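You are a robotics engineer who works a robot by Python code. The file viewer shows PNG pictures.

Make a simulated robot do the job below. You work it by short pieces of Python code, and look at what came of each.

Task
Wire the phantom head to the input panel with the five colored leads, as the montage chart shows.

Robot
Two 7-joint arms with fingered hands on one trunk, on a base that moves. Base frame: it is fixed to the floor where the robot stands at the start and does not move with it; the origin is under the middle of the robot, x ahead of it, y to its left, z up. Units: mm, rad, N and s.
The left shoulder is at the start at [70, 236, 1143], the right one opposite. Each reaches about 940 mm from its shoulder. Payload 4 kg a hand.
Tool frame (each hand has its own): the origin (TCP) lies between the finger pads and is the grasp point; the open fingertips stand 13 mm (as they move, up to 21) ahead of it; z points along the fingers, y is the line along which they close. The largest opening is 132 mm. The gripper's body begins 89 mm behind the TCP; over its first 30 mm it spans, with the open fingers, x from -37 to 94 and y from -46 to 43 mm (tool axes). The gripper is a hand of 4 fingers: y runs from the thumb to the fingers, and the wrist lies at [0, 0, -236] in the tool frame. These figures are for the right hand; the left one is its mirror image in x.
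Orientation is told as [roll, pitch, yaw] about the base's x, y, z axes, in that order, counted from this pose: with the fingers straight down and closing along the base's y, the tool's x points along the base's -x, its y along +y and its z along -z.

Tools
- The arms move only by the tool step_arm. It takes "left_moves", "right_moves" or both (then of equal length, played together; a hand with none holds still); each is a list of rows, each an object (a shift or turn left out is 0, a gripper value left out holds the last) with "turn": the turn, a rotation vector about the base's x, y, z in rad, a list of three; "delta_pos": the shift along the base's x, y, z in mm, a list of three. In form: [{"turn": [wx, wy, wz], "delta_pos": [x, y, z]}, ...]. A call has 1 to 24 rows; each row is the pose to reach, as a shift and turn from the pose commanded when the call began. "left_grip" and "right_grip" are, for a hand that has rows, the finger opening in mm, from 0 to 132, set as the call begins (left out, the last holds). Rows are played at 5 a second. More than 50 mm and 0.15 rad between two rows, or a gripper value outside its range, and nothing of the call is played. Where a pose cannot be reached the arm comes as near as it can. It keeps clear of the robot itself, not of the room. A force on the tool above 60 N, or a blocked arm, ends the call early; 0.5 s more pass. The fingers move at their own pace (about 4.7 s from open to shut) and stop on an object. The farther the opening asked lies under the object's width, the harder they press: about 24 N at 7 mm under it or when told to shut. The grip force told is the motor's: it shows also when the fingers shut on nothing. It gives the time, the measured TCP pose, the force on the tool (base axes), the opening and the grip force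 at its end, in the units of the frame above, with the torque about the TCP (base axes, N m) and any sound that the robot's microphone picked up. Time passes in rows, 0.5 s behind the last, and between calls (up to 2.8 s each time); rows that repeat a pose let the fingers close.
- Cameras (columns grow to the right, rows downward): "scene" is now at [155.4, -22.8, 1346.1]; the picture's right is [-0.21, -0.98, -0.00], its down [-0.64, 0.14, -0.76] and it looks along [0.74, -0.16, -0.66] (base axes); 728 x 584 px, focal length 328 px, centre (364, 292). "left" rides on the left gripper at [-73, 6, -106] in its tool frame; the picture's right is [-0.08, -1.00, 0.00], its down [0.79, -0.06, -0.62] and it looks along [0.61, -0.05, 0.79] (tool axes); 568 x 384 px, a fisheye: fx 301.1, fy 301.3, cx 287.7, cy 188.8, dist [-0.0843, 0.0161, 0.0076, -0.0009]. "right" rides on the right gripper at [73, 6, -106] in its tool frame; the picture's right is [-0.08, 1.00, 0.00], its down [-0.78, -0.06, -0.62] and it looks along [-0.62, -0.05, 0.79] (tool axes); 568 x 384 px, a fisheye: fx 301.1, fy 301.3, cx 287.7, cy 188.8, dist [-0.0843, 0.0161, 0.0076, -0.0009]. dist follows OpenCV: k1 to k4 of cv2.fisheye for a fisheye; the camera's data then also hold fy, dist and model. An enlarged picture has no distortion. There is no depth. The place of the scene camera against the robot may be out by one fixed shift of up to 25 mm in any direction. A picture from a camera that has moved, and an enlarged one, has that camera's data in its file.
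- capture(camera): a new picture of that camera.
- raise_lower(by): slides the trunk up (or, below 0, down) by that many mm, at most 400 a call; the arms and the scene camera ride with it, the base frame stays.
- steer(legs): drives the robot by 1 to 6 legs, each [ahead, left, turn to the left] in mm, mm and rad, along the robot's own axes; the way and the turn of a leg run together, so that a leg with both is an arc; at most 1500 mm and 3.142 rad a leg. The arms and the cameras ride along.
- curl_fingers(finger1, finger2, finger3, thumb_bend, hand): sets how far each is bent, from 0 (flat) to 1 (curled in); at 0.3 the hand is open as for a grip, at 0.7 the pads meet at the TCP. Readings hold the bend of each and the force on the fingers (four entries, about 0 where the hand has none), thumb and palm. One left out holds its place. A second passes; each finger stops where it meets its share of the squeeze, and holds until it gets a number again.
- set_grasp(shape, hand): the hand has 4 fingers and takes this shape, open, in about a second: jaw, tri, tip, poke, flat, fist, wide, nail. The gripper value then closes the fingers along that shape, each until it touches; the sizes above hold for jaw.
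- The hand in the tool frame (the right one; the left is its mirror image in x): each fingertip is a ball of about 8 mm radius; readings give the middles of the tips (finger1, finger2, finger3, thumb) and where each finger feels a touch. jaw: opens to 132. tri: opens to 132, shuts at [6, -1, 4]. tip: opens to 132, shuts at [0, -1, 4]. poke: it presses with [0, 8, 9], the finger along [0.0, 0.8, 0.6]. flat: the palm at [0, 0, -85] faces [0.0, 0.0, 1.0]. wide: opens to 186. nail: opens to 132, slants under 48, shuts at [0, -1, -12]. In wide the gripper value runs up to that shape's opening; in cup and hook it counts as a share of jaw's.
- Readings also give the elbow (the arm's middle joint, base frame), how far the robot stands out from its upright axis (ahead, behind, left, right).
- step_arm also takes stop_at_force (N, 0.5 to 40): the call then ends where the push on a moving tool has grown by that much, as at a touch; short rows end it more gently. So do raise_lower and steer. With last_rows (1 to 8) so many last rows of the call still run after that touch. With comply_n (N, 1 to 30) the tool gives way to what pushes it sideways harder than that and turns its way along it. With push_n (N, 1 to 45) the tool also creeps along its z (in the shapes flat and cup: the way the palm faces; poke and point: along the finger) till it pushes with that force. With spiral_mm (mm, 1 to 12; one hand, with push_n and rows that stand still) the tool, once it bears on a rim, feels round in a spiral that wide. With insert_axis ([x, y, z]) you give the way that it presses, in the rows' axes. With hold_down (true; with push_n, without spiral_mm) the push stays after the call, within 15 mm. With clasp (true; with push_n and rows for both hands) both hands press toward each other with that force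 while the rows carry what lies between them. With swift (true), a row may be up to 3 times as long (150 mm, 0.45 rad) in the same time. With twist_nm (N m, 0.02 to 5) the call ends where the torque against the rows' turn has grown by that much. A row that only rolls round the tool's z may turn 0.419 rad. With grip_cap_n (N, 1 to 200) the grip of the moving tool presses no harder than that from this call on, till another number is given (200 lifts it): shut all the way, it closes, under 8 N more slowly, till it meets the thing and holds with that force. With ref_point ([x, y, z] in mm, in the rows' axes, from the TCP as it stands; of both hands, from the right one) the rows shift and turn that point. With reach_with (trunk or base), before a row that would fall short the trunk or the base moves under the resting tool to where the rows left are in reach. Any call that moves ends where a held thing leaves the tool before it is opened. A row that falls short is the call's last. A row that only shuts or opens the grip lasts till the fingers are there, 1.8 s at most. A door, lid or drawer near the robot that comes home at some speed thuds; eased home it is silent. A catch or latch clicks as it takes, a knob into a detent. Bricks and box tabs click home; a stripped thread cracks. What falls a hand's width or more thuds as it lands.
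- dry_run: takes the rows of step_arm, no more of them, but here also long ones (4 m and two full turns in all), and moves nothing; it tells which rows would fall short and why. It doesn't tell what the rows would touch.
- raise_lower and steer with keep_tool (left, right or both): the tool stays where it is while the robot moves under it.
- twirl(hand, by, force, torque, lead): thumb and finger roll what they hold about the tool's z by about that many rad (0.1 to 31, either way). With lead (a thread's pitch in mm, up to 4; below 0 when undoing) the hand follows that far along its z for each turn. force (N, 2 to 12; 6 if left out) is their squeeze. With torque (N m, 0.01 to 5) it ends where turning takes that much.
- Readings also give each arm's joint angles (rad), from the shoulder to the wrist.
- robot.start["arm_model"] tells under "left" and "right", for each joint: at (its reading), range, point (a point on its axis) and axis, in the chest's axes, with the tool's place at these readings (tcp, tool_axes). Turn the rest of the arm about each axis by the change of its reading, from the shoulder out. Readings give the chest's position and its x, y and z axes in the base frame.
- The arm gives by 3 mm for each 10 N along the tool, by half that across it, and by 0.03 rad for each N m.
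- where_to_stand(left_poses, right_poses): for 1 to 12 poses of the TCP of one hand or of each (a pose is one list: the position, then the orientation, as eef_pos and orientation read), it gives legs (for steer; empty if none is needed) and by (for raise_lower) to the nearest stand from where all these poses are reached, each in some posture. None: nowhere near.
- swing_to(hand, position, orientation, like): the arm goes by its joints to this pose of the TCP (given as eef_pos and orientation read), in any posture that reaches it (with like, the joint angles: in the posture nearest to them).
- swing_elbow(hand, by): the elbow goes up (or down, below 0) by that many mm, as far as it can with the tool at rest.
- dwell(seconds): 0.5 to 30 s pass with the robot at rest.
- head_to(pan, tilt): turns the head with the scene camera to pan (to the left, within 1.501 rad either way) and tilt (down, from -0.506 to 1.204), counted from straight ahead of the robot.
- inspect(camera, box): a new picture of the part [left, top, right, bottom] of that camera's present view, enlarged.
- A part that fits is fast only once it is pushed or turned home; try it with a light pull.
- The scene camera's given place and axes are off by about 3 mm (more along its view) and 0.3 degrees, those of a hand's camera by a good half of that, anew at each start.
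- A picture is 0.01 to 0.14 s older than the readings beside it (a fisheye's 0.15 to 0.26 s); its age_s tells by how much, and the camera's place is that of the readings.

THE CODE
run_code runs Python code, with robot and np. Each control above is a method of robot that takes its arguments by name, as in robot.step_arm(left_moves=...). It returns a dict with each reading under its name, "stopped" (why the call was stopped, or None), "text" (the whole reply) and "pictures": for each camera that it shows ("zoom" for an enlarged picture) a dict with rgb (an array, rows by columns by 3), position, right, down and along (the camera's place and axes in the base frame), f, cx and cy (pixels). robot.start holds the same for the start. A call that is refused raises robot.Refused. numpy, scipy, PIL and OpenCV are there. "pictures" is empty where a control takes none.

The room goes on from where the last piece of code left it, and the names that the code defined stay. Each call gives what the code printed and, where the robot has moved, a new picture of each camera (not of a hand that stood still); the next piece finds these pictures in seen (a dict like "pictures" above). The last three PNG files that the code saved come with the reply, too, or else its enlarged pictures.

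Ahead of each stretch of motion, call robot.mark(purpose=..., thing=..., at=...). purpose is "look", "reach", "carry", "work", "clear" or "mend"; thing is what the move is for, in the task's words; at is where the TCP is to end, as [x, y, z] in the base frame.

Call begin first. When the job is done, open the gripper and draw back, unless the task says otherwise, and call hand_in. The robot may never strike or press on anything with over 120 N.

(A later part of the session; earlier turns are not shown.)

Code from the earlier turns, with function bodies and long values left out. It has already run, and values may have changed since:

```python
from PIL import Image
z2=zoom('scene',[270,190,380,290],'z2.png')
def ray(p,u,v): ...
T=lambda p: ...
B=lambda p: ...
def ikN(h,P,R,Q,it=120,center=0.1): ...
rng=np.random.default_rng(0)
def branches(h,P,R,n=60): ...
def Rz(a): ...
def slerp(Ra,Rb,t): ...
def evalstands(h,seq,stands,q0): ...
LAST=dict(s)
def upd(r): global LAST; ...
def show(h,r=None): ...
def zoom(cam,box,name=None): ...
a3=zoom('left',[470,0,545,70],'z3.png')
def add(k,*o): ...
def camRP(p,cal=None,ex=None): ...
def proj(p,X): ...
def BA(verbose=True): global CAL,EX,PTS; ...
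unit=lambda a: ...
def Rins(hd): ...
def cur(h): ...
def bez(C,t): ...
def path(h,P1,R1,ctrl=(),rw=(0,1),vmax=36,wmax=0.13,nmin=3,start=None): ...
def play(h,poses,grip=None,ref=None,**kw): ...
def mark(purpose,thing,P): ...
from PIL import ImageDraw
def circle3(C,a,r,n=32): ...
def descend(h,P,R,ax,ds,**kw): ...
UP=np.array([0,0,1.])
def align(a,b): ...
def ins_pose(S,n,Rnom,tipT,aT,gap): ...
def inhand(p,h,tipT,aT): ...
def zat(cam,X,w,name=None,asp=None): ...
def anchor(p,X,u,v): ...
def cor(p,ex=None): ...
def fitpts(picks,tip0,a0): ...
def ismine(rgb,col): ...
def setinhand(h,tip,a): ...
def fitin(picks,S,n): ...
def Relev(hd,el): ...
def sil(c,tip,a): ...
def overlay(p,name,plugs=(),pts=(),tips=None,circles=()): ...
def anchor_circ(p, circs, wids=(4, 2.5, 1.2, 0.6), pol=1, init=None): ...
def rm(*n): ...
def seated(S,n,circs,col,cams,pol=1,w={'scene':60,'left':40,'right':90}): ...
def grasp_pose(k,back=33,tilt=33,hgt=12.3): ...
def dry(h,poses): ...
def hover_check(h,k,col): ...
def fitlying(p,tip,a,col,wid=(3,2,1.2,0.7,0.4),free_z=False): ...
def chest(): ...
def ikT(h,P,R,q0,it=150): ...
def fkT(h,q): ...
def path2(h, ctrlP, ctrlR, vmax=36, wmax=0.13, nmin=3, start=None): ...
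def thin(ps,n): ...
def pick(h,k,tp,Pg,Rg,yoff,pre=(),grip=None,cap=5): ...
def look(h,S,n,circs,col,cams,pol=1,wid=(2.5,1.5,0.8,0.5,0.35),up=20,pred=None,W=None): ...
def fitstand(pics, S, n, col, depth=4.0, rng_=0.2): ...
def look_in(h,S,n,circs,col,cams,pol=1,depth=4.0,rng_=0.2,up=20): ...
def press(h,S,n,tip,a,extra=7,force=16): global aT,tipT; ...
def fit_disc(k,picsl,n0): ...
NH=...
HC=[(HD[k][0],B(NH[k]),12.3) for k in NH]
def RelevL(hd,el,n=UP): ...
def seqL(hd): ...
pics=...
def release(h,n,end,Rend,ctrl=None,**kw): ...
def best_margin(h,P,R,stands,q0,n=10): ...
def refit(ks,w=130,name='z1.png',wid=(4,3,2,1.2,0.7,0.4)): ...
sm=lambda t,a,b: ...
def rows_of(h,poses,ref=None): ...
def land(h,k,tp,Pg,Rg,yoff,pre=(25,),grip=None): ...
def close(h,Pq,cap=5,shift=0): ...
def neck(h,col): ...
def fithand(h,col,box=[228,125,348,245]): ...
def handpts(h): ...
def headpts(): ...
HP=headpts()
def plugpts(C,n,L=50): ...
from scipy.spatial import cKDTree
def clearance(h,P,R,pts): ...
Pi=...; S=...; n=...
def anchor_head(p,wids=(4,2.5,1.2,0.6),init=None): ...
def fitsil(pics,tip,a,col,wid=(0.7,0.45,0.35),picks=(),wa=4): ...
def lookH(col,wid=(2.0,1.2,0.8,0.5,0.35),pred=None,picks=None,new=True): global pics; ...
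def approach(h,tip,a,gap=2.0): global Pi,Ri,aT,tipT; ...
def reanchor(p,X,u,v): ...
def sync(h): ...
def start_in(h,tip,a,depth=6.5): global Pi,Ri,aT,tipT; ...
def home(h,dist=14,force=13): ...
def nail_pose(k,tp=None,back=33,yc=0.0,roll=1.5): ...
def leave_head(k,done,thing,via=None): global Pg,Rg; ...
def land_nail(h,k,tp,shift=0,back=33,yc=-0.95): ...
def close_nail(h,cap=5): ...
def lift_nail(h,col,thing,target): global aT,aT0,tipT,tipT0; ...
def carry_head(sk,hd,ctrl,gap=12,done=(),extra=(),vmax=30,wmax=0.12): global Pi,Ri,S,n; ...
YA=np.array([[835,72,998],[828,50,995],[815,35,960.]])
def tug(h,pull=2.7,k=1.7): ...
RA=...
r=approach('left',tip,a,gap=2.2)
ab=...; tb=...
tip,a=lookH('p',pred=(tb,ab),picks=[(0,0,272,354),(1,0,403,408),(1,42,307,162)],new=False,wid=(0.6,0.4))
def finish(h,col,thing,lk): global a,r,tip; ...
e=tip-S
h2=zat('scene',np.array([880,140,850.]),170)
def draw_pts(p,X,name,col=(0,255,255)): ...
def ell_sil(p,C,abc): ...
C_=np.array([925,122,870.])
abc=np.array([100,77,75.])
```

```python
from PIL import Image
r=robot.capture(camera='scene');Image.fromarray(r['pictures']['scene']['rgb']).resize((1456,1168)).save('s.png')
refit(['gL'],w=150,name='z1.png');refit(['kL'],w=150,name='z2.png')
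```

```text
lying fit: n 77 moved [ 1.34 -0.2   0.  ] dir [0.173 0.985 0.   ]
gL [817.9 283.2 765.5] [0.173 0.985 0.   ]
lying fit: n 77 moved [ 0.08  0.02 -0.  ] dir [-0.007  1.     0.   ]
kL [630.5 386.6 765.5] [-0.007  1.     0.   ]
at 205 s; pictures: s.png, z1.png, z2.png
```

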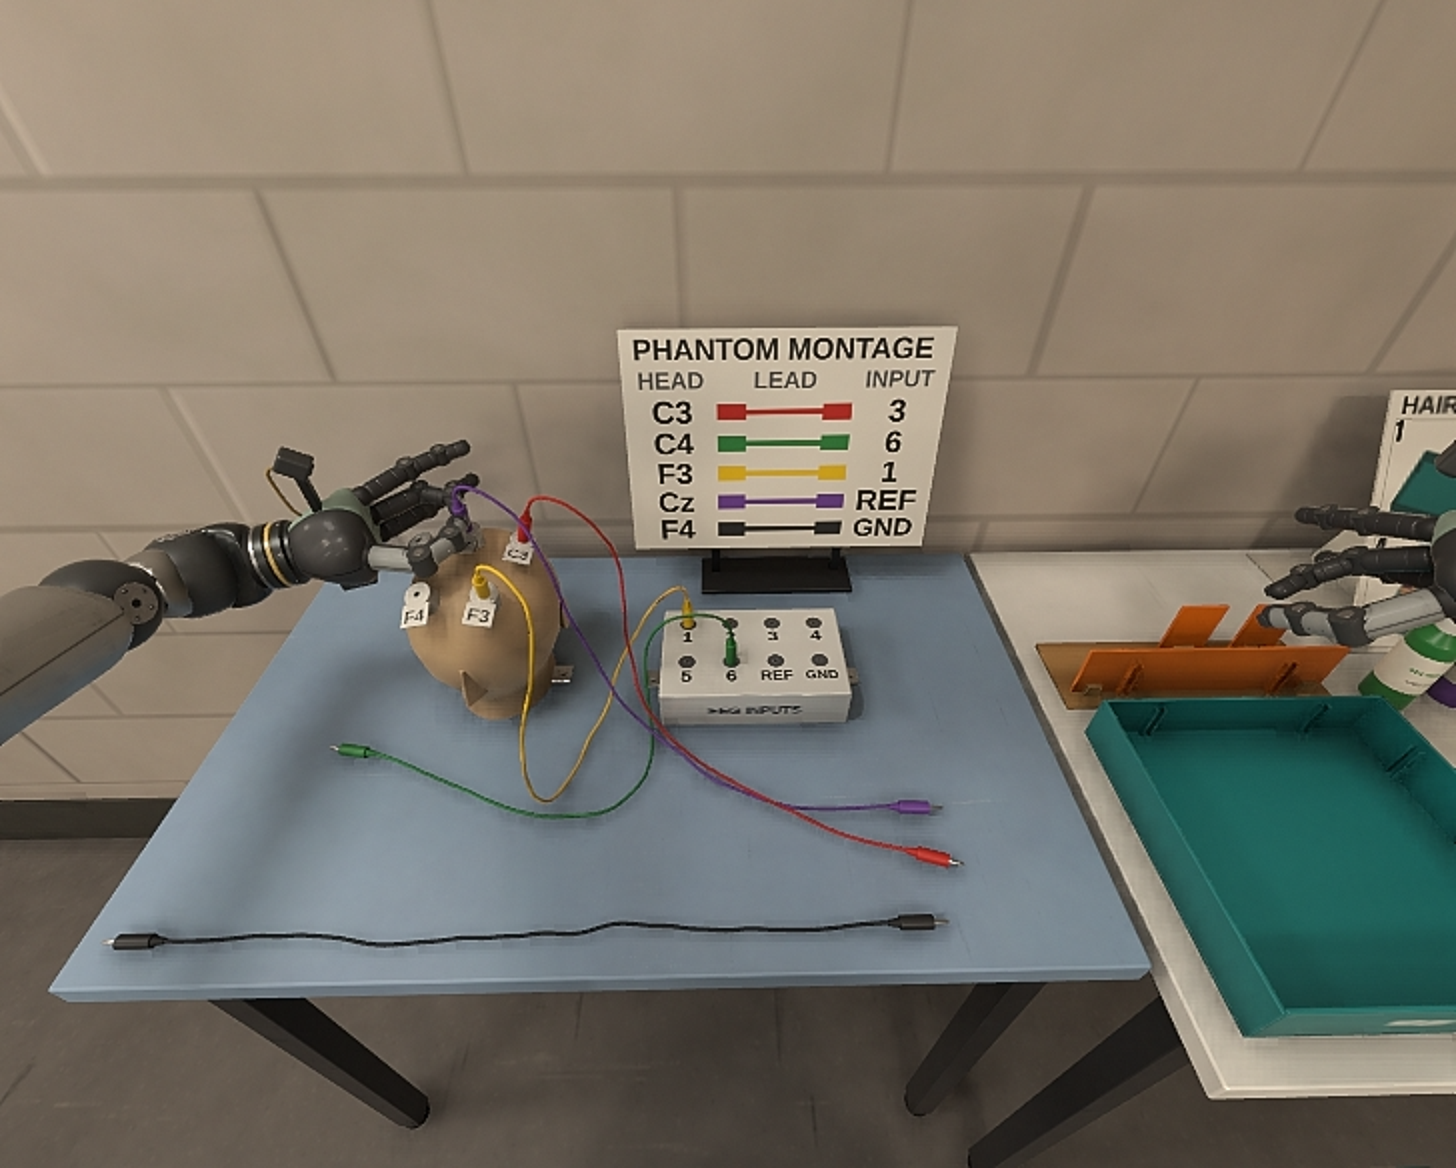

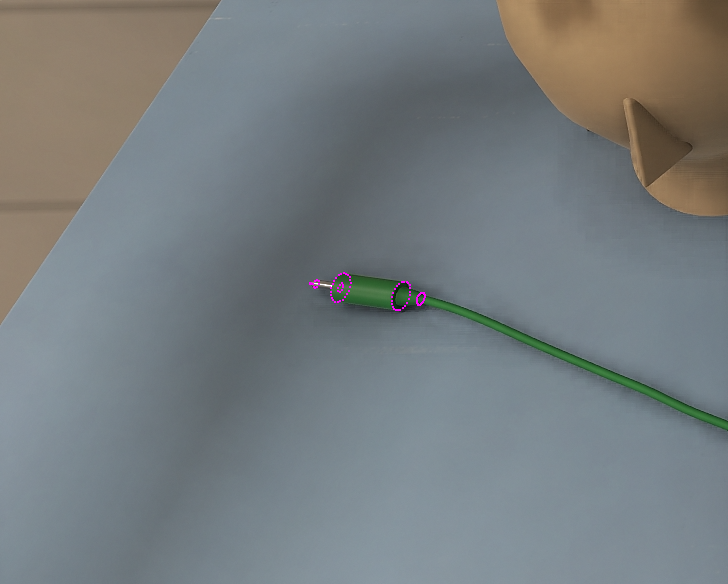

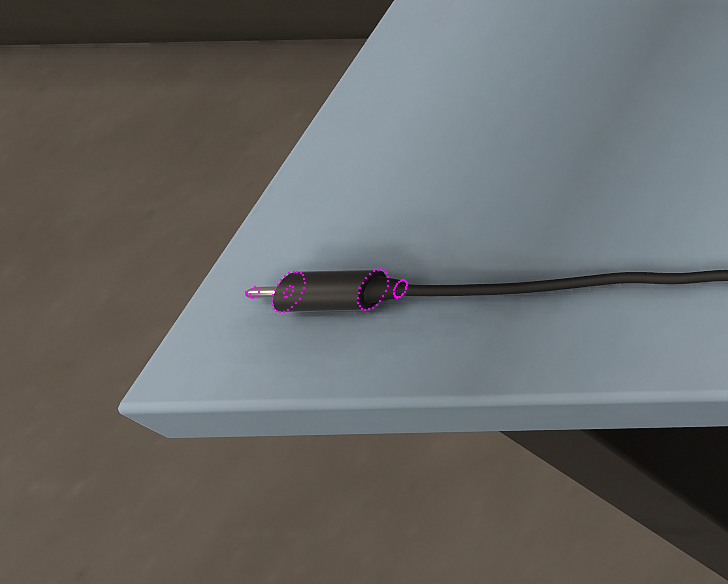

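```python
def blob(c,r,nn=60):
    v=rng.normal(size=(nn,3));return np.array(c,float)+v/np.linalg.norm(v,axis=1)[:,None]*r
HX=np.vstack([blob([818,122,865],14),blob([925,195,860],[15,9,25]),blob([921,184,762],[12,13,4])])
Pg,Rg=nail_pose('gL',yc=-0.95);Pp=Pg+UP*28;sync('left');P,R=cur('left');bk=-R[:,2]
print(n,NH['Cz'])
for sc in(1,1.1,1.2):
    ps=[(P,R)]*2+path2('left',[P+bk*70+n*45,np.array([810,340,1000.]),Pp+[-22,40,80],Pp],[R,R,Rg,Rg],vmax=30*sc,wmax=0.12*sc)
    if len(ps)<=24: break
ob=np.vstack([HP,HX]+[plugpts(T(PTS[j]),NH[j],60) for j in ['F3','C3']])
print(len(ps));
for p_,R_ in ps+[(Pg,Rg)]: 
    c=clearance('left',p_,R_,ob);print(p_.round(),round(c[0]),c[1].round(),round(clearance('left',p_,R_,plugpts(T(PTS['Cz']),NH['Cz'],60))[0]))
rr=dry('left',thin(ps[2:],23)+[(Pg-UP*3,Rg)])
```

```text
[-0.1    0.     0.995] [-0.1    0.     0.995]
22
[931. 115. 981.] 8 [  0. -39. -22.] -4
[931. 115. 981.] 8 [  0. -39. -22.] -4
[928. 123. 986.] 13 [  0. -36. -17.] 2
[920. 140. 992.] 22 [  0. -32. -16.] 18
[907. 166. 997.] 39 [  0. -36. -17.] 45
[892. 192. 997.] 48 [23. 79.  3.] 74
[877. 216. 993.] 58 [23. 79.  3.] 101
[863. 236. 985.] 70 [23. 79.  3.] 116
[851. 252. 975.] 82 [23. 79.  3.] 124
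[842. 263. 964.] 88 [-23.  79.   3.] 130
[833. 272. 952.] 85 [-23.  79.   3.] 134
[827. 278. 940.] 81 [-23.  79.   3.] 135
[821. 282. 927.] 77 [-23.  79.   3.] 136
[816. 284. 913.] 74 [-23.  79.   3.] 136
[812. 284. 900.] 68 [-23.  79.   3.] 138
[809. 284. 885.] 59 [-23.  79.   3.] 136
[807. 281. 869.] 51 [-23.  79.   3.] 136
[806. 277. 853.] 40 [-23. 102. -11.] 138
[806. 271. 834.] 30 [-23. 102. -11.] 134
[808. 263. 811.] 20 [ -73.    6. -110.] 125
[811. 255. 794.] 15 [ -73.    6. -110.] 124
[813. 250. 786.] 17 [ -73.    6. -110.] 124
[813. 250. 758.] 11 [-23. 102. -11.] 131
every row is in reach
at 205 s; pictures: scene
```

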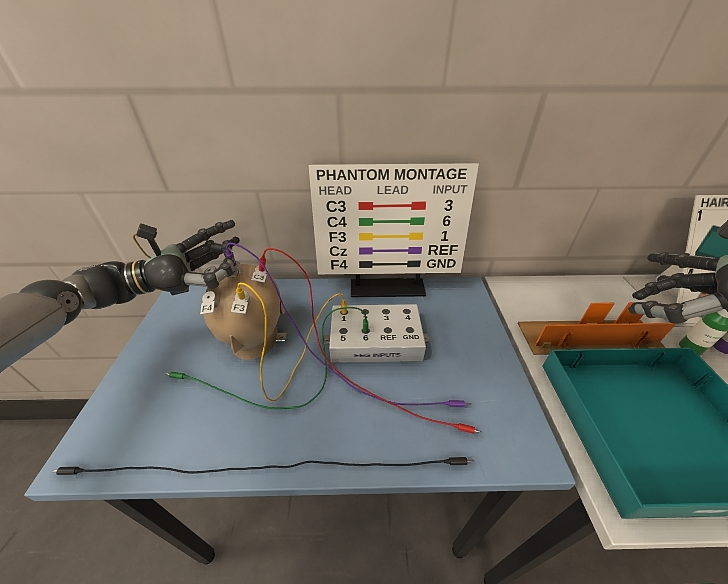

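```python
mark('reach','green lead, head-end plug',Pg)
r=play('left',ps,grip=18);sync('left')
tp,aa=hover_check('left','gL','g');print(tp,aa)
q=zat('scene',T(PTS['Cz'])+[-35,0,0],110,'z2.png')
```

```text
t 211.0 stop None | T pos [814.3 251.4 786.8] ori [0.028, -0.002, -1.942] F(T) [-0.4  0.1  0. ] tq [0.0, -0.01, -0.03] w 18.8 gf 0.0
   tips [[-22.5, 103.3, -12.0], [0.0, 17.5, -11.7], [23.0, 100.4, -9.9], [-0.4, -19.1, -12.7]] ff [0.0, 0.0, 0.0, 0.0, 0.0, 0.1] bend [0.01, 0.7, 0.02, 0.54] q [1.808, 0.611, -2.149, 1.403, -1.136, 0.251, 2.004]
    {"left joints allow a turn about the tool's z of": [5.061, -1.047]}
lying fit: n 79 moved [2.02 2.14 0.57] dir [0.173 0.985 0.   ]
[819.874 285.356 766.069] [0.173 0.985 0.   ]
at 211 s; pictures: scene, left, z1.png, z2.png
```

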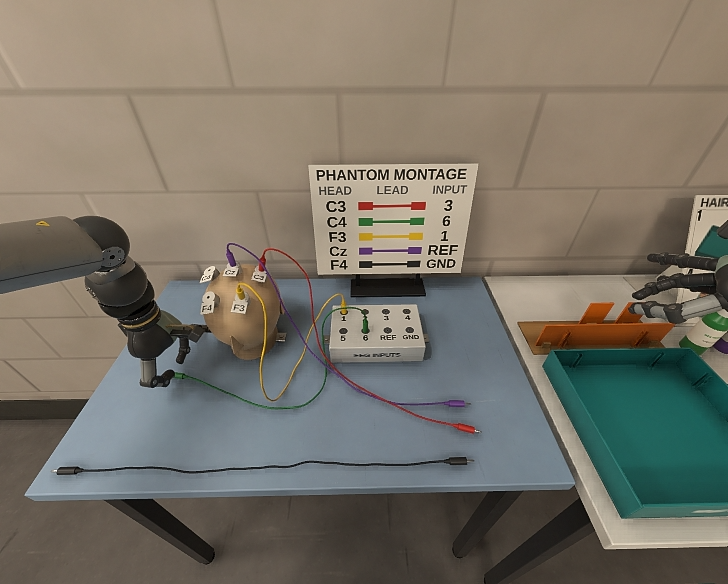

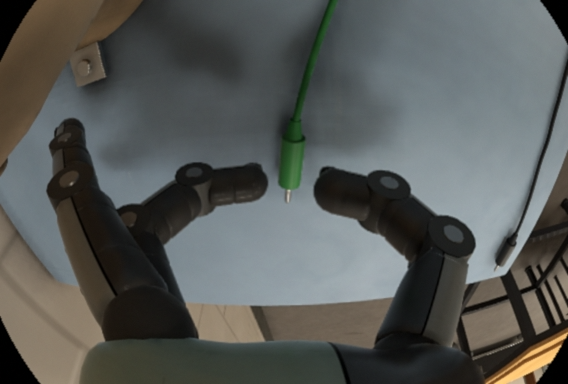

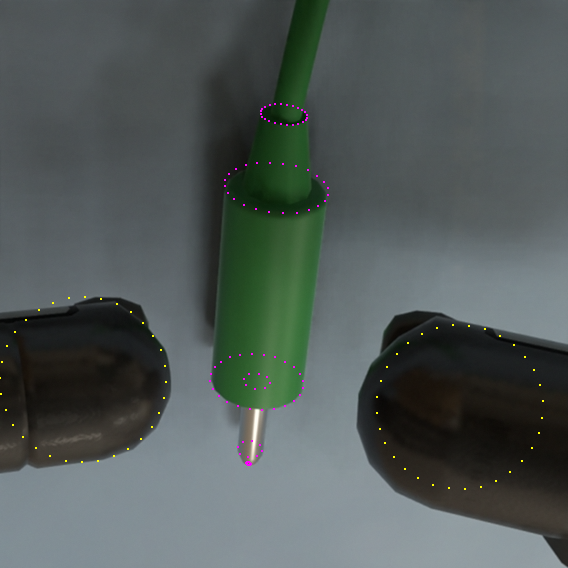

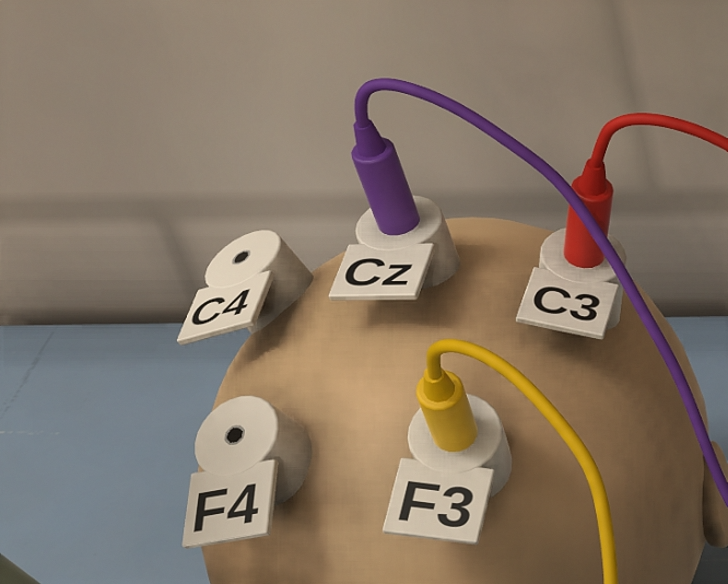

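```python
r=land_nail('left','gL',tp,shift=-1)
if cur('left')[0][2]<759.5: r=close_nail('left')
```

```text
t 214.3 stop stopped in row 14 (left hand): the force on the tool changed by as much as was asked; the commanded pose now lies on the row's line, as far along as the tool got | T pos [812.6 255.  757.4] ori [0.024, 0.006, -1.938] F(T) [-0.8  0.9  1.5] tq [0.01, 0.04, 0.0] w 18.4 gf 0.0
   tips [[-22.5, 103.3, -12.0], [0.0, 17.5, -11.7], [23.0, 100.4, -9.9], [-0.4, -18.2, -11.3]] ff [0.1, 0.1, 0.0, 0.1, 1.8, 0.0] bend [0.01, 0.7, 0.02, 0.54] q [1.752, 0.604, -2.154, 1.374, -1.103, 0.222, 1.993]
    {'left_touch': [None, None, None, [0.1, -18.9, -3.3]], "left joints allow a turn about the tool's z of": [5.061, -1.047], 'stopped in row 14 (left hand)': "the force on the tool changed by as much as was asked; the commanded pose now lies on the row's line, as far along as the tool got"}
err [ 1.9 -1.9  0.1]
t 216.6 stop None | T pos [815.9 253.6 758.6] ori [0.038, 0.006, -1.939] F(T) [2.3 0.6 2.9] tq [-0.12, -0.32, 0.04] w 7.0 gf 4.6
   tips [[-22.9, 91.7, -4.5], [0.7, 11.8, -11.1], [22.8, 93.8, -5.4], [0.0, -14.4, -12.7]] ff [2.5, 3.8, 1.4, 0.1, 3.7, 0.0] bend [0.13, 0.73, 0.09, 0.89] q [1.752, 0.613, -2.149, 1.384, -1.093, 0.209, 1.997]
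    {'left_mean force': [1.93, -0.65, 3.43], 'left_touch': [[-23.5, 92.3, 2.6], [-0.4, 5.0, -8.3], [22.8, 93.8, 1.1], [0.4, -7.7, -9.4]], 'right_mean force': [-0.08, -0.12, -0.04], "left joints allow a turn about the tool's z of": [5.061, -1.047]}
at 217 s; pictures: scene, left, 642_zoom.png
```

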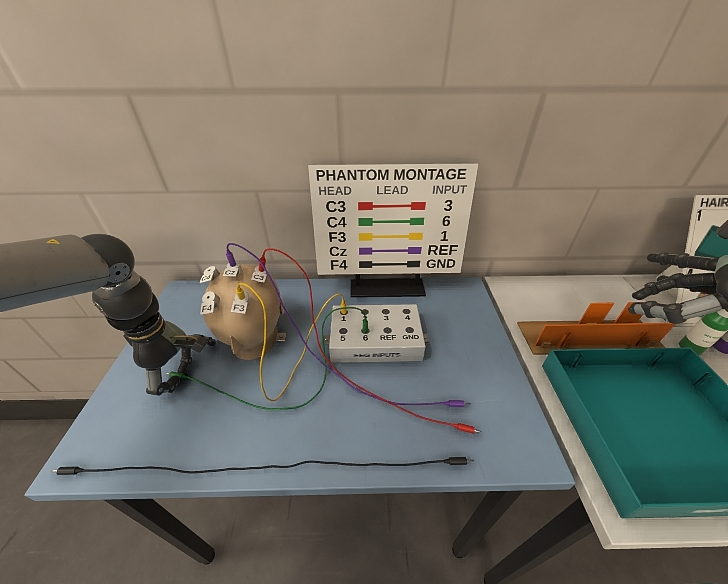

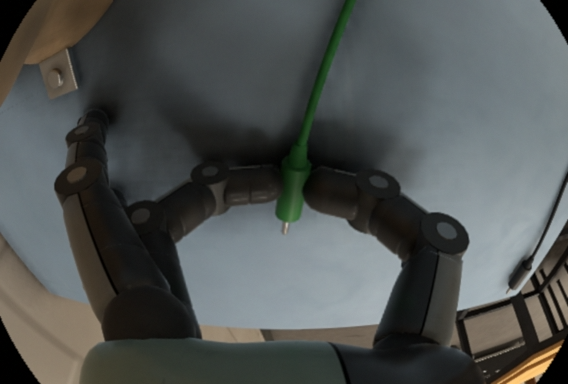

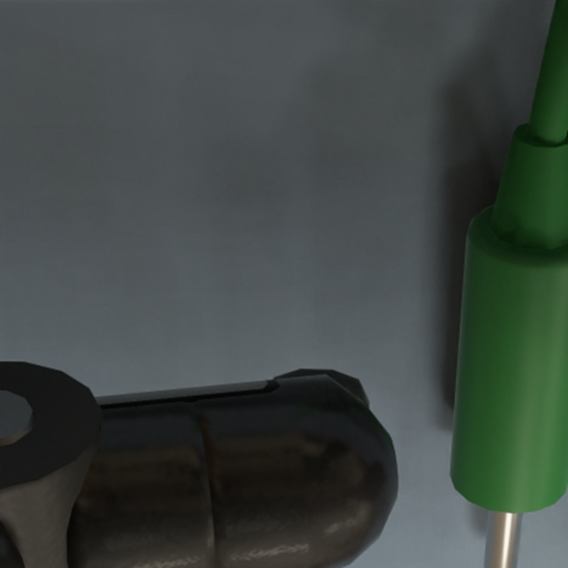

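```python
h='left';P,R=cur(h);tipT=np.array([34.5,-0.5,-7.2]);aT=np.array([1.,0,0]);mark('carry','green lead to C4',T(PTS['C4'])+NH['C4']*20)
r=play(h,[(P+UP*d+np.array([-0.8,0.6,0])*e,R) for d,e in zip((3,8,14,20,26,31,35),(0,0,0.5,2,4,6.5,9))],grip=0,grip_cap_n=20);sync(h)
tipT,aT=fithand(h,'g');tipT0,aT0=tipT.copy(),aT.copy()
n=NH['C4'];S=T(PTS['C4']);ob=np.vstack([HP,HX]+[plugpts(T(PTS[j]),NH[j],60) for j in ['F3','C3','Cz']])
for hd in (0,15,25,35,45,60):
    Pi,Ri=ins_pose(S,n,RelevL(hd,0,n),tipT,aT,-16)
    print(hd,clearance('left',Pi,Ri,ob),best_margin('left',Pi,Ri,[[267,-139,1141,0.19]],LAST['left_joints'] if 'left_joints' in LAST else [1.75,0.6,-2.15,1.38,-1.1,0.2,2.0]))
```

```text
t 218.5 stop None | T pos [805.9 259.2 791.3] ori [0.024, 0.006, -1.94] F(T) [-0.3 -0.1  0.2] tq [0.03, 0.01, -0.02] w 4.6 gf 20.3
   tips [[-23.7, 78.0, 3.2], [0.2, 10.1, -11.2], [23.0, 82.8, 1.5], [-0.3, -11.6, -13.1]] ff [0.0, 16.8, 0.1, 0.0, 17.0, 0.0] bend [0.26, 0.74, 0.21, 0.9] q [1.815, 0.646, -2.129, 1.433, -1.166, 0.232, 1.991]
    {'left_touch': [None, [0.0, 5.6, -9.6], None, [-0.2, -6.2, -11.4]], "left joints allow a turn about the tool's z of": [5.061, -1.047]}
edges [54] med 0.025 dr [0.011 0.001 0.074] moved [ 0.46 -0.94 -0.39] [ 0.034 -0.007 -0.002]
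(array([33.653,  0.109, -6.803]), array([0.999, 0.034, 0.002]))
0 (np.float64(8.028830058907275), array([  0., -36., -17.])) [-0.588]
15 (np.float64(7.942512073789011), array([  0., -36., -17.])) [0.061]
25 (np.float64(8.044494538083857), array([  0., -36., -17.])) [0.412]
35 (np.float64(7.987984821313855), array([  0., -36., -17.])) [0.588]
45 (np.float64(7.786859142127398), array([  0., -56., -44.])) [0.275]
60 (np.float64(7.8480897875900055), array([  0.   , -52.167, -50.833])) [0.281]
at 219 s; pictures: scene, left, z1.png
```

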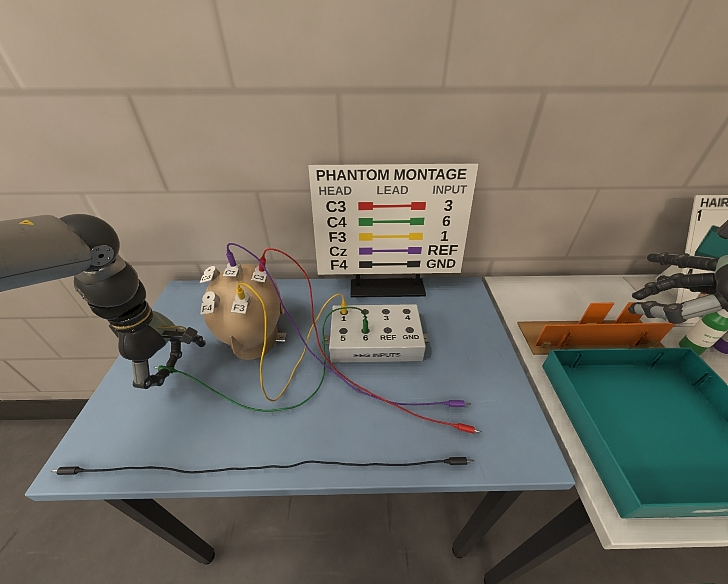

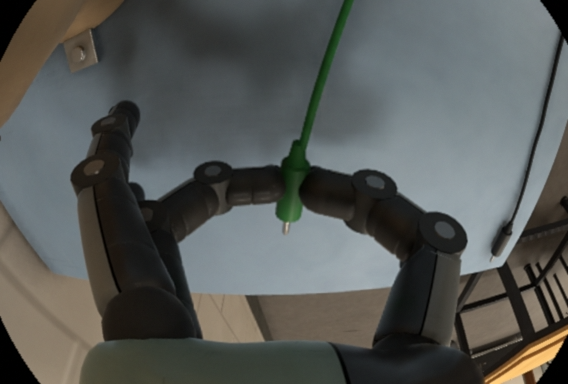

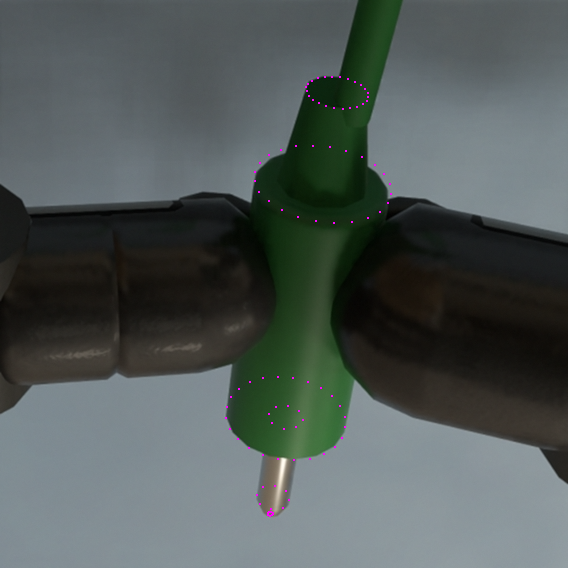

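```python
def carry_head(sk,hd,ctrl,gap=12,done=(),extra=(),vmax=30,wmax=0.12,first=(0,0,170),last=110,el=0):
    global S,n,Pi,Ri
    n=NH[sk];S=T(PTS[sk]);P,R=cur('left')
    Pi,Ri=ins_pose(S,n,RelevL(hd,el,n),tipT,aT,gap)
    for sc in(1,1.1,1.2,1.3,1.4,1.5):
        ps=path2('left',[P+first]+[np.array(c,float) for c in ctrl]+[Pi+n*last,Pi],[R,slerp(R,Ri,.6),Ri,Ri],vmax=vmax*sc,wmax=min(0.145,wmax*sc))
        if len(ps)<=24: break
    ob=np.vstack([HP]+[plugpts(T(PTS[j]),NH[j],65) for j in done]+list(extra));tr=cKDTree(ob)
    print(len(ps),[(p_.round().astype(int).tolist(),round(clearance('left',p_,R_,ob)[0]),round(tr.query(p_+R_@tipT)[0])) for p_,R_ in ps])
    rr=dry('left',thin(ps,23)+[(Pi-n*(gap+20),Ri)]);return ps
print(NH, YA.round()[::4], RA.round()[::4])
ps=carry_head('C4',33,[[760,200,1040],[840,130,1080]],done=['F3','C3','Cz'],extra=[YA,RA,HX],first=(-45,35,130),last=70)
p=zoom('left',[228,85,348,205],'z1.png')
```

```text
{'Cz': array([-0.1  ,  0.   ,  0.995]), 'C3': array([-0.095, -0.277,  0.956]), 'C4': array([-0.095,  0.277,  0.956]), 'F3': array([-0.398, -0.182,  0.899]), 'F4': array([-0.398,  0.182,  0.899])} [[835.  72. 998.]] [[ 924.   50. 1005.]]
23 [([804, 261, 801], 21, 134), ([798, 264, 819], 25, 135), ([791, 266, 847], 25, 136), ([785, 263, 874], 29, 136), ([782, 258, 900], 38, 136), ([781, 251, 924], 35, 129), ([782, 242, 945], 44, 122), ([784, 233, 964], 51, 116), ([789, 225, 980], 63, 110), ([794, 216, 994], 70, 106), ([800, 209, 1007], 72, 102), ([808, 201, 1018], 75, 98), ([817, 195, 1027], 77, 94), ([826, 189, 1035], 78, 89), ([837, 185, 1041], 80, 85), ([848, 181, 1045], 81, 81), ([861, 179, 1048], 80, 78), ([875, 178, 1048], 76, 75), ([889, 179, 1045], 69, 67), ([905, 181, 1037], 62, 57), ([922, 184, 1020], 56, 39), ([929, 183, 1003],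 46, 22), ([930, 181, 994], 36, 13)]
every row is in reach
at 219 s; pictures: scene, z1.png
```

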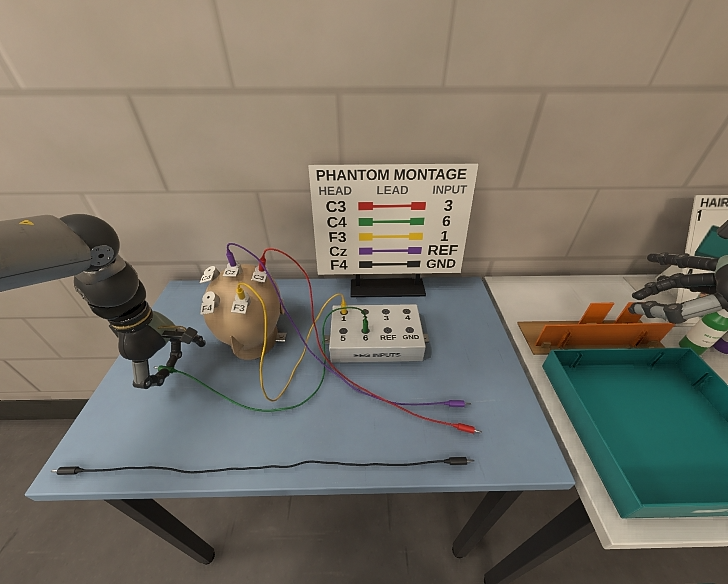

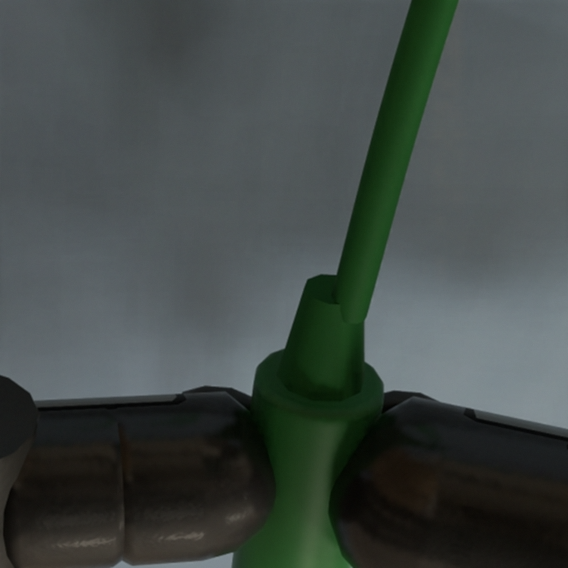

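```python
ps=carry_head('C4',33,[[760,190,1020],[840,115,1065]],done=['F3','C3','Cz'],extra=[YA,RA,HX],first=(-45,35,130),last=62)
r=play('left',ps);sync('left')
tip,a=lookH('g')
```

```text
22 [([804, 261, 801], 21, 134), ([798, 264, 820], 26, 134), ([790, 265, 849], 25, 135), ([784, 261, 877], 28, 135), ([781, 254, 902], 36, 133), ([781, 244, 925], 32, 124), ([783, 234, 945], 39, 114), ([786, 224, 962], 46, 106), ([791, 215, 977], 57, 99), ([797, 205, 990], 59, 92), ([804, 197, 1001], 60, 87), ([813, 190, 1011], 63, 82), ([822, 183, 1020], 65, 78), ([833, 178, 1027], 67, 73), ([844, 174, 1032], 68, 69), ([857, 172, 1036], 68, 66), ([871, 171, 1038], 66, 63), ([886, 173, 1037], 63, 59), ([902, 176, 1032], 59, 52), ([919, 182, 1020], 55, 39), ([929, 183, 1003], 46, 22), ([930, 181, 994], 36, 13)]
every row is in reach
t 223.3 stop None | T pos [929.4 181.9 991.3] ori [-2.774, -1.266, 1.581] F(T) [-1.1 -0.1 -0.8] tq [0.02, 0.0, -0.03] w 4.5 gf 19.8
   tips [[-23.7, 78.0, 3.2], [0.2, 10.1, -11.2], [23.0, 82.8, 1.5], [-0.3, -11.6, -13.1]] ff [0.0, 16.8, 0.0, 0.0, 17.1, 0.0] bend [0.26, 0.74, 0.21, 0.9] q [0.824, 0.798, -0.887, 1.204, -0.124, 0.976, 2.791]
    {'left_touch': [None, [-0.1, 5.1, -9.5], None, [-0.4, -6.9, -10.9]], "left joints allow a turn about the tool's z of": [6.283, -1.222]}
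scene anchor [ 1.31  0.54 -0.44] inliers 231 of 257
left anchor [ 3.37 -7.72 -4.37] inliers 34 of 41
edges [58, 10] med 0.044 dr [-0.1   -0.068 -0.146] moved [-0.89  2.49  0.96] [-0.01   0.019 -0.006]
tip-S [ 0.7  -2.12  6.96] along 6.0 lat [ 1.27 -3.78  1.22] axis [ 0.081 -0.259 -0.963] err deg 1.4
at 223 s; pictures: scene, left, z1.png, z2.png
```

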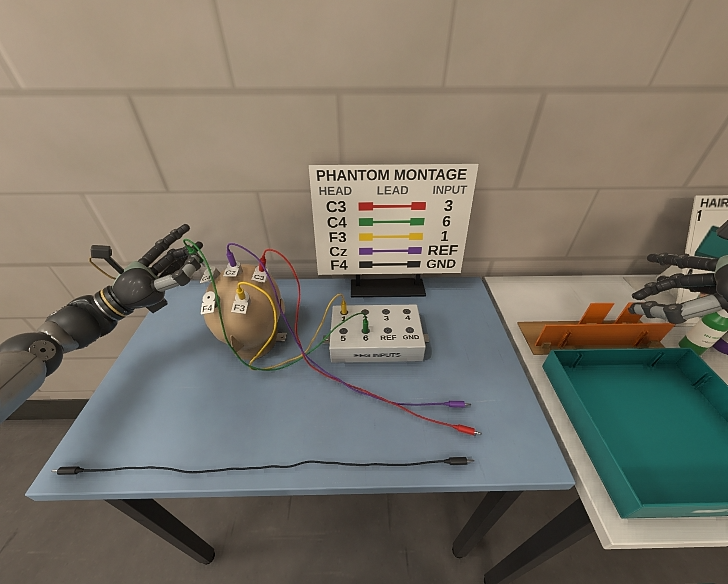

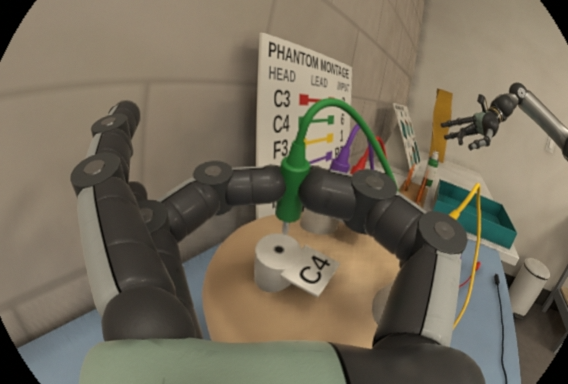

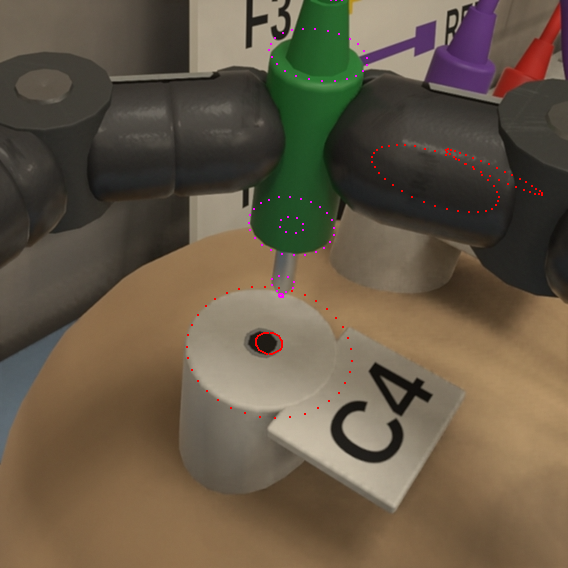

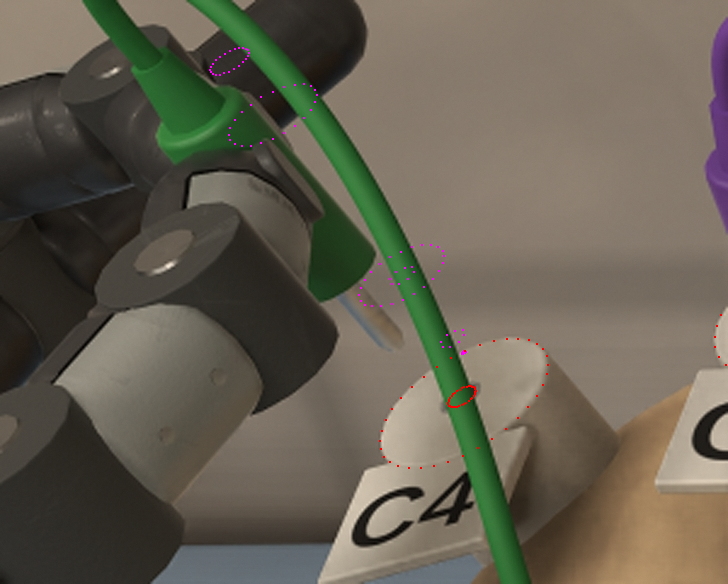

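```python
zoom('scene',[170,225,330,385],'z1.png');zoom('scene',[280,275,400,385],'z2.png')
```

```text
at 223 s; pictures: z1.png, z2.png
```

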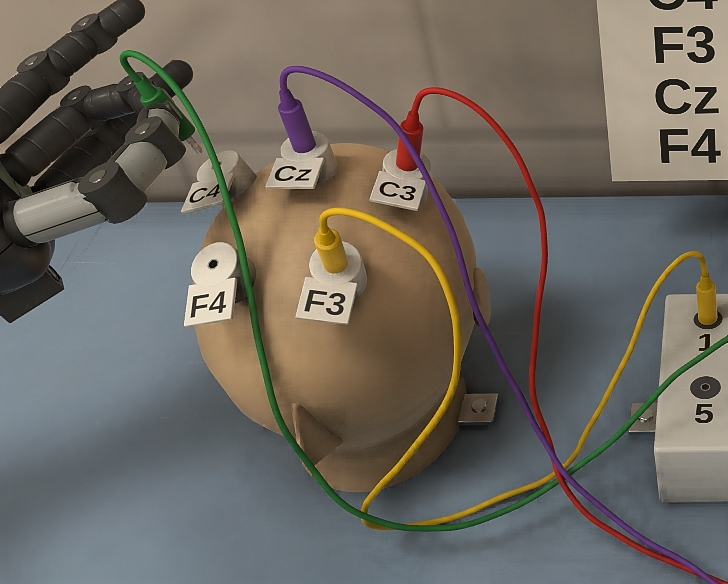

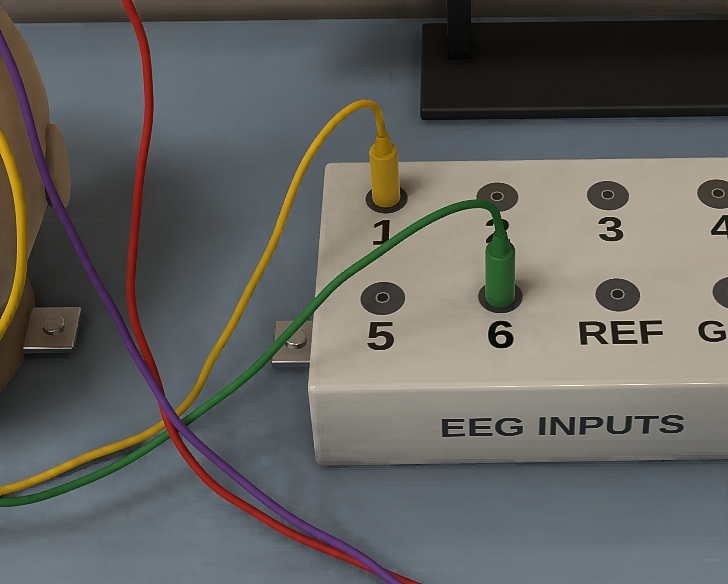

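```python
def seed(p,u,v,X,keep=True):
    c=cor(p) if keep else cor({**p,'dpos':np.zeros(3)});o,d=ray(c,u,v);e=B(X)-o
    return (p['dpos'] if keep else 0)+e-d*(e@d)
anchor_head(pics[0],wids=(0.8,0.6,0.4),init=seed(pics[0],264,343,S,keep=False))
tip,a=lookH('g',new=False,picks=[(1,0,399,349),(0,0,281,297)])
tip,a=lookH('g',new=False,pred=(B(tip),B(a)),wid=(0.8,0.5,0.35),picks=[(1,0,399,349)])
```

```text
left anchor [-1.8   0.56  2.06] inliers 53 of 53
edges [42, 74] med 0.035 dr [-0.017 -0.002  0.063] moved [ 0.16  0.25 -1.82] [0.007 0.001 0.   ]
tip-S [-3.42  3.93 10.61] along 11.56 lat [-2.32  0.73 -0.44] axis [ 0.098 -0.276 -0.956] err deg 0.2
edges [42, 74] med 0.022 dr [-0.02  -0.001  0.067] moved [-0.01 -0.   -0.03] [-0.  0. -0.]
tip-S [-3.42  3.93 10.58] along 11.53 lat [-2.33  0.73 -0.44] axis [ 0.098 -0.276 -0.956] err deg 0.2
at 223 s; pictures: z1.png, z2.png
```

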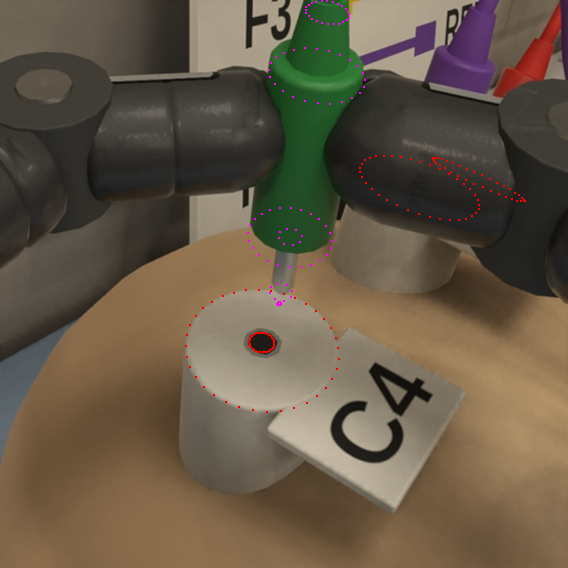

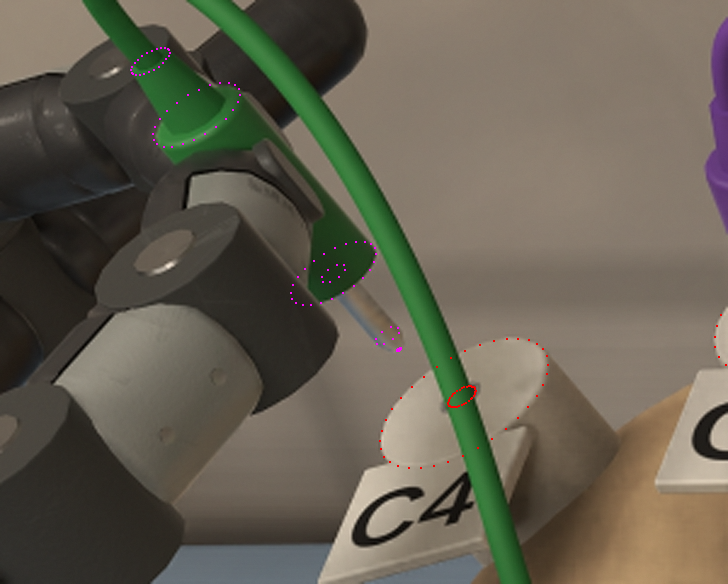

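```python
DL=pics[0]['dpos'].copy()
def lookH(col,wid=(2.0,1.2,0.8,0.5,0.35),pred=None,picks=None,new=True):
    global pics,DL
    if new:
        wide=zat('scene',T(PTS['Cz'])+[-35,0,-8],92);anchor_head(wide,wids=(1.5,0.9,0.6))
        pics=[zat('left',S+n*16,160),zat('scene',S+n*20,50)];anchor_head(pics[0],wids=(1.5,1.0,0.6,0.4),init=DL);pics[1]['dpos']=wide['dpos']
    t0,a0=inhand(pics[0],'left',tipT0,aT0);t0=t0+pics[0]['dpos']
    tip,a=fitsil(pics,*(pred or (t0,a0)),col,wid=wid,picks=[(pics[i],b,u,v) for i,b,u,v in (picks or [])],wa=16);e=T(tip)-S
    print('tip-S',e.round(2),'along',(e@n).round(2),'lat',(e-n*(e@n)).round(2),'axis',T(a),'err deg',np.degrees(np.arccos(-T(a)@n)).round(1),'| hand cam alone',(T(t0)-S).round(2))
    for c,nm in zip(pics,('z1.png','z2.png')): overlay(c,nm,[(tip,a)],circles=HC+[(B(S),B(n),2.0)])
    return T(tip),T(a)
sync('left');print(cur('left')[0]);tip,a=lookH('g')
```

```text
[929.962 180.937 992.497]
scene anchor [ 1.34  0.55 -0.46] inliers 226 of 255
left anchor [-1.81  0.54  2.04] inliers 51 of 51
edges [56, 43] med 0.028 dr [-0.053 -0.006 -0.007] moved [-0.14  0.94  0.38] [-0.002  0.004 -0.001]
tip-S [-3.73  4.59 12.78] along 13.85 lat [-2.41  0.75 -0.46] axis [ 0.089 -0.274 -0.958] err deg 0.4 | hand cam alone [-3.59  3.65 12.41]
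at 223 s; pictures: z1.png, z2.png
```

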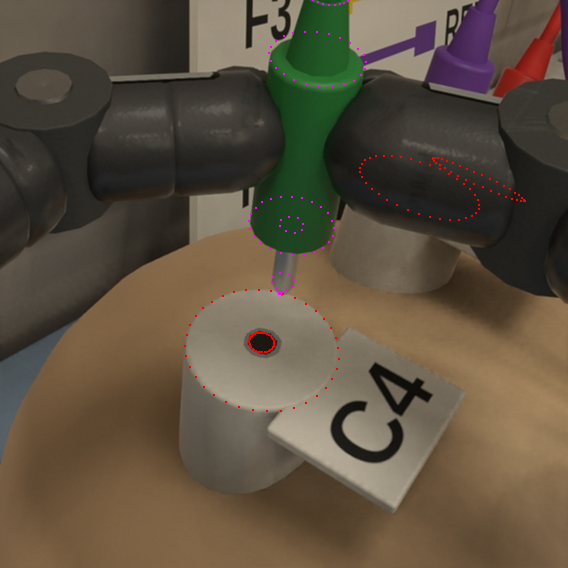

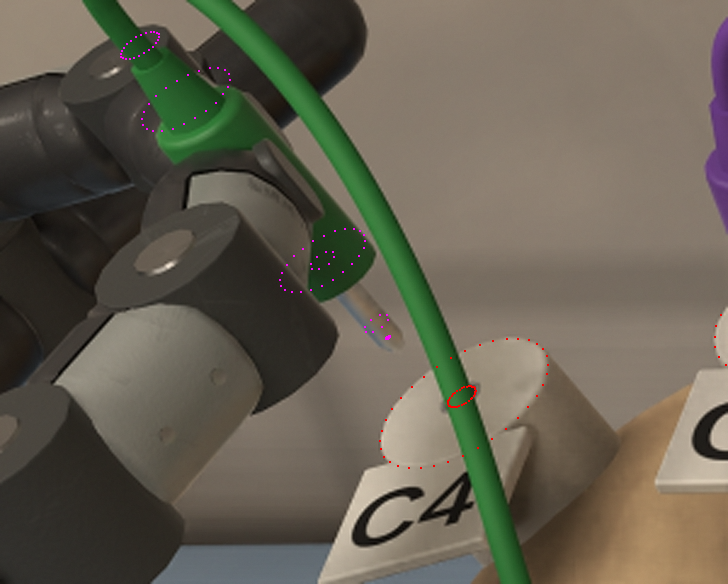

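```python
tip=S+n*12.3+np.array([-2.05,0.3,-0.29])
r=approach('left',tip,a,2.6);sync('left');print(cur('left')[0]);tip,a=lookH('g')
```

```text
t 224.4 stop None | T pos [931.9 180.  983.6] ori [-2.791, -1.254, 1.6] F(T) [-0.4 -0.4  0.5] tq [-0.01, 0.0, -0.03] w 4.5 gf 20.1
   tips [[-23.7, 78.0, 3.2], [0.2, 10.1, -11.2], [23.0, 82.8, 1.5], [-0.3, -11.6, -13.1]] ff [0.0, 16.7, 0.0, 0.0, 17.1, 0.0] bend [0.26, 0.74, 0.21, 0.9] q [0.792, 0.752, -0.794, 1.168, -0.262, 0.984, 2.674]
    {'left_touch': [None, [0.4, 5.0, -9.6], None, [0.0, -6.1, -11.5]], "left joints allow a turn about the tool's z of": [6.283, -1.222]}
[ 0.844 -1.895 -0.085]
[932.694 178.658 983.987]
scene anchor [ 1.3   0.62 -0.4 ] inliers 218 of 252
left anchor [-0.72  0.19  1.59] inliers 53 of 53
edges [48, 27] med 0.069 dr [ 0.038 -0.056  0.167] moved [ 0.98 -1.74 -0.32] [ 0.03  -0.055  0.022]
tip-S [ 1.49 -1.08  3.16] along 2.58 lat [ 1.73 -1.79  0.69] axis [ 0.129 -0.342 -0.931] err deg 4.4 | hand cam alone [0.51 0.66 3.48]
at 224 s; pictures: scene, left, z1.png, z2.png
```

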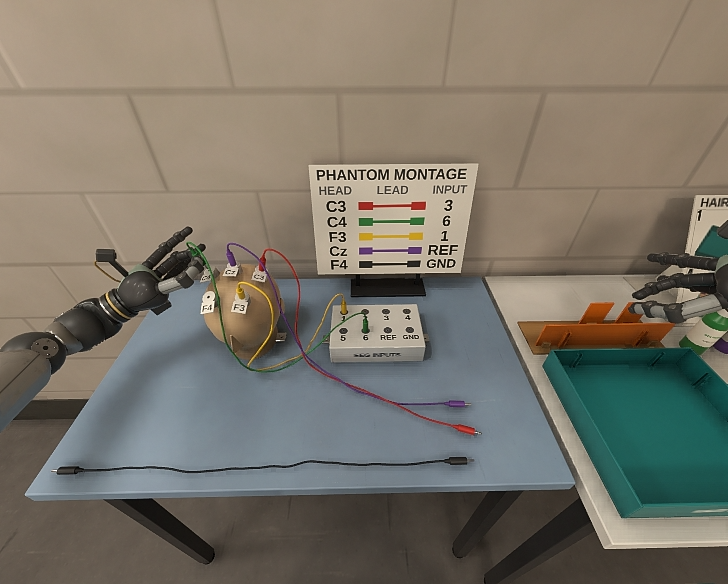

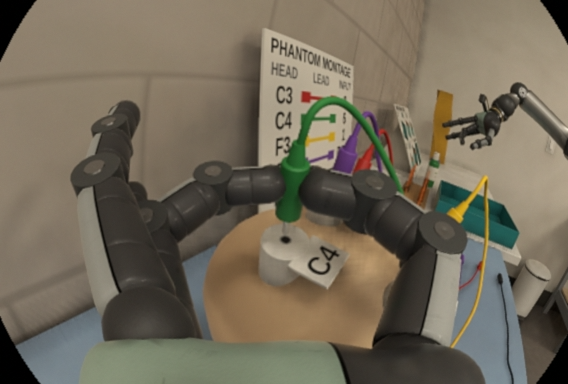

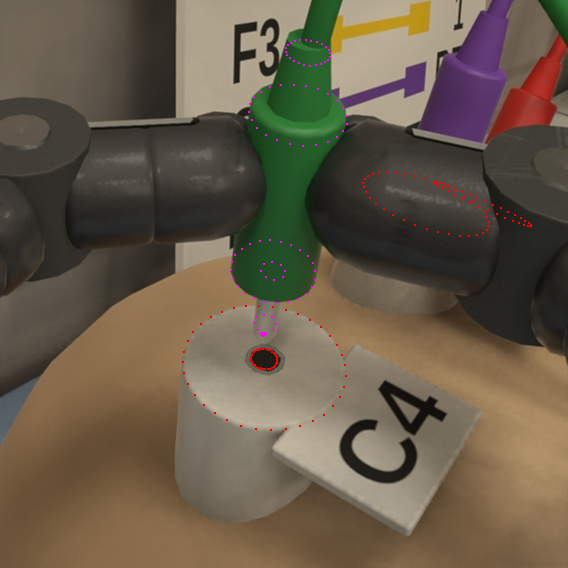

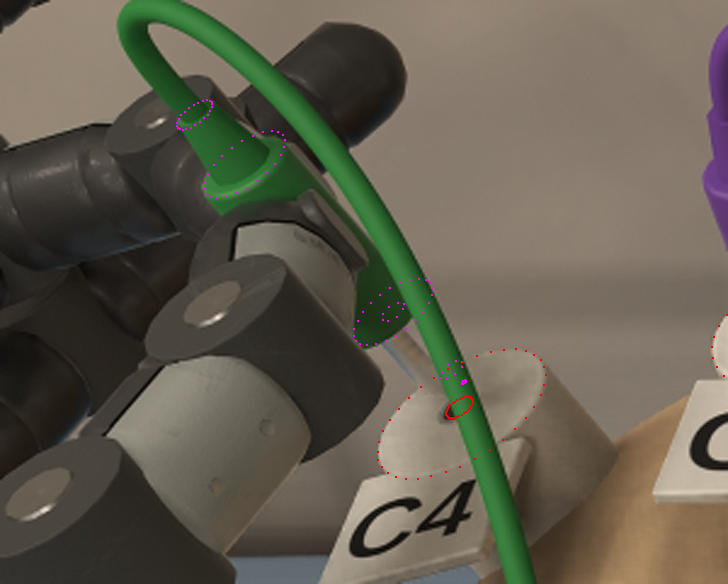

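```python
def crop(p,box,name,k=4,g=1.6):
    im=p['rgb'][box[1]:box[3],box[0]:box[2]].astype(float);m=im.mean();im=np.clip((im-m)*g+128,0,255).astype(np.uint8)
    Image.fromarray(im).resize((im.shape[1]*k,im.shape[0]*k),Image.BICUBIC).save(name)
crop(pics[0],[170,240,370,440],'z1.png');crop(pics[1],[350,290,550,490],'z2.png')
print(HC[2][2],[proj(cor(c),B(S+n*d)).round(1) for c in pics for d in(0,2.6,5,16.6)])
```

```text
12.3 [array([264.2, 358.9]), array([266.2, 347. ]), array([268. , 335.8]), array([277.4, 278. ]), array([459.5, 407.6]), array([447.9, 394. ]), array([437. , 381.4]), array([383.9, 319.5])]
at 224 s; pictures: z1.png, z2.png
```

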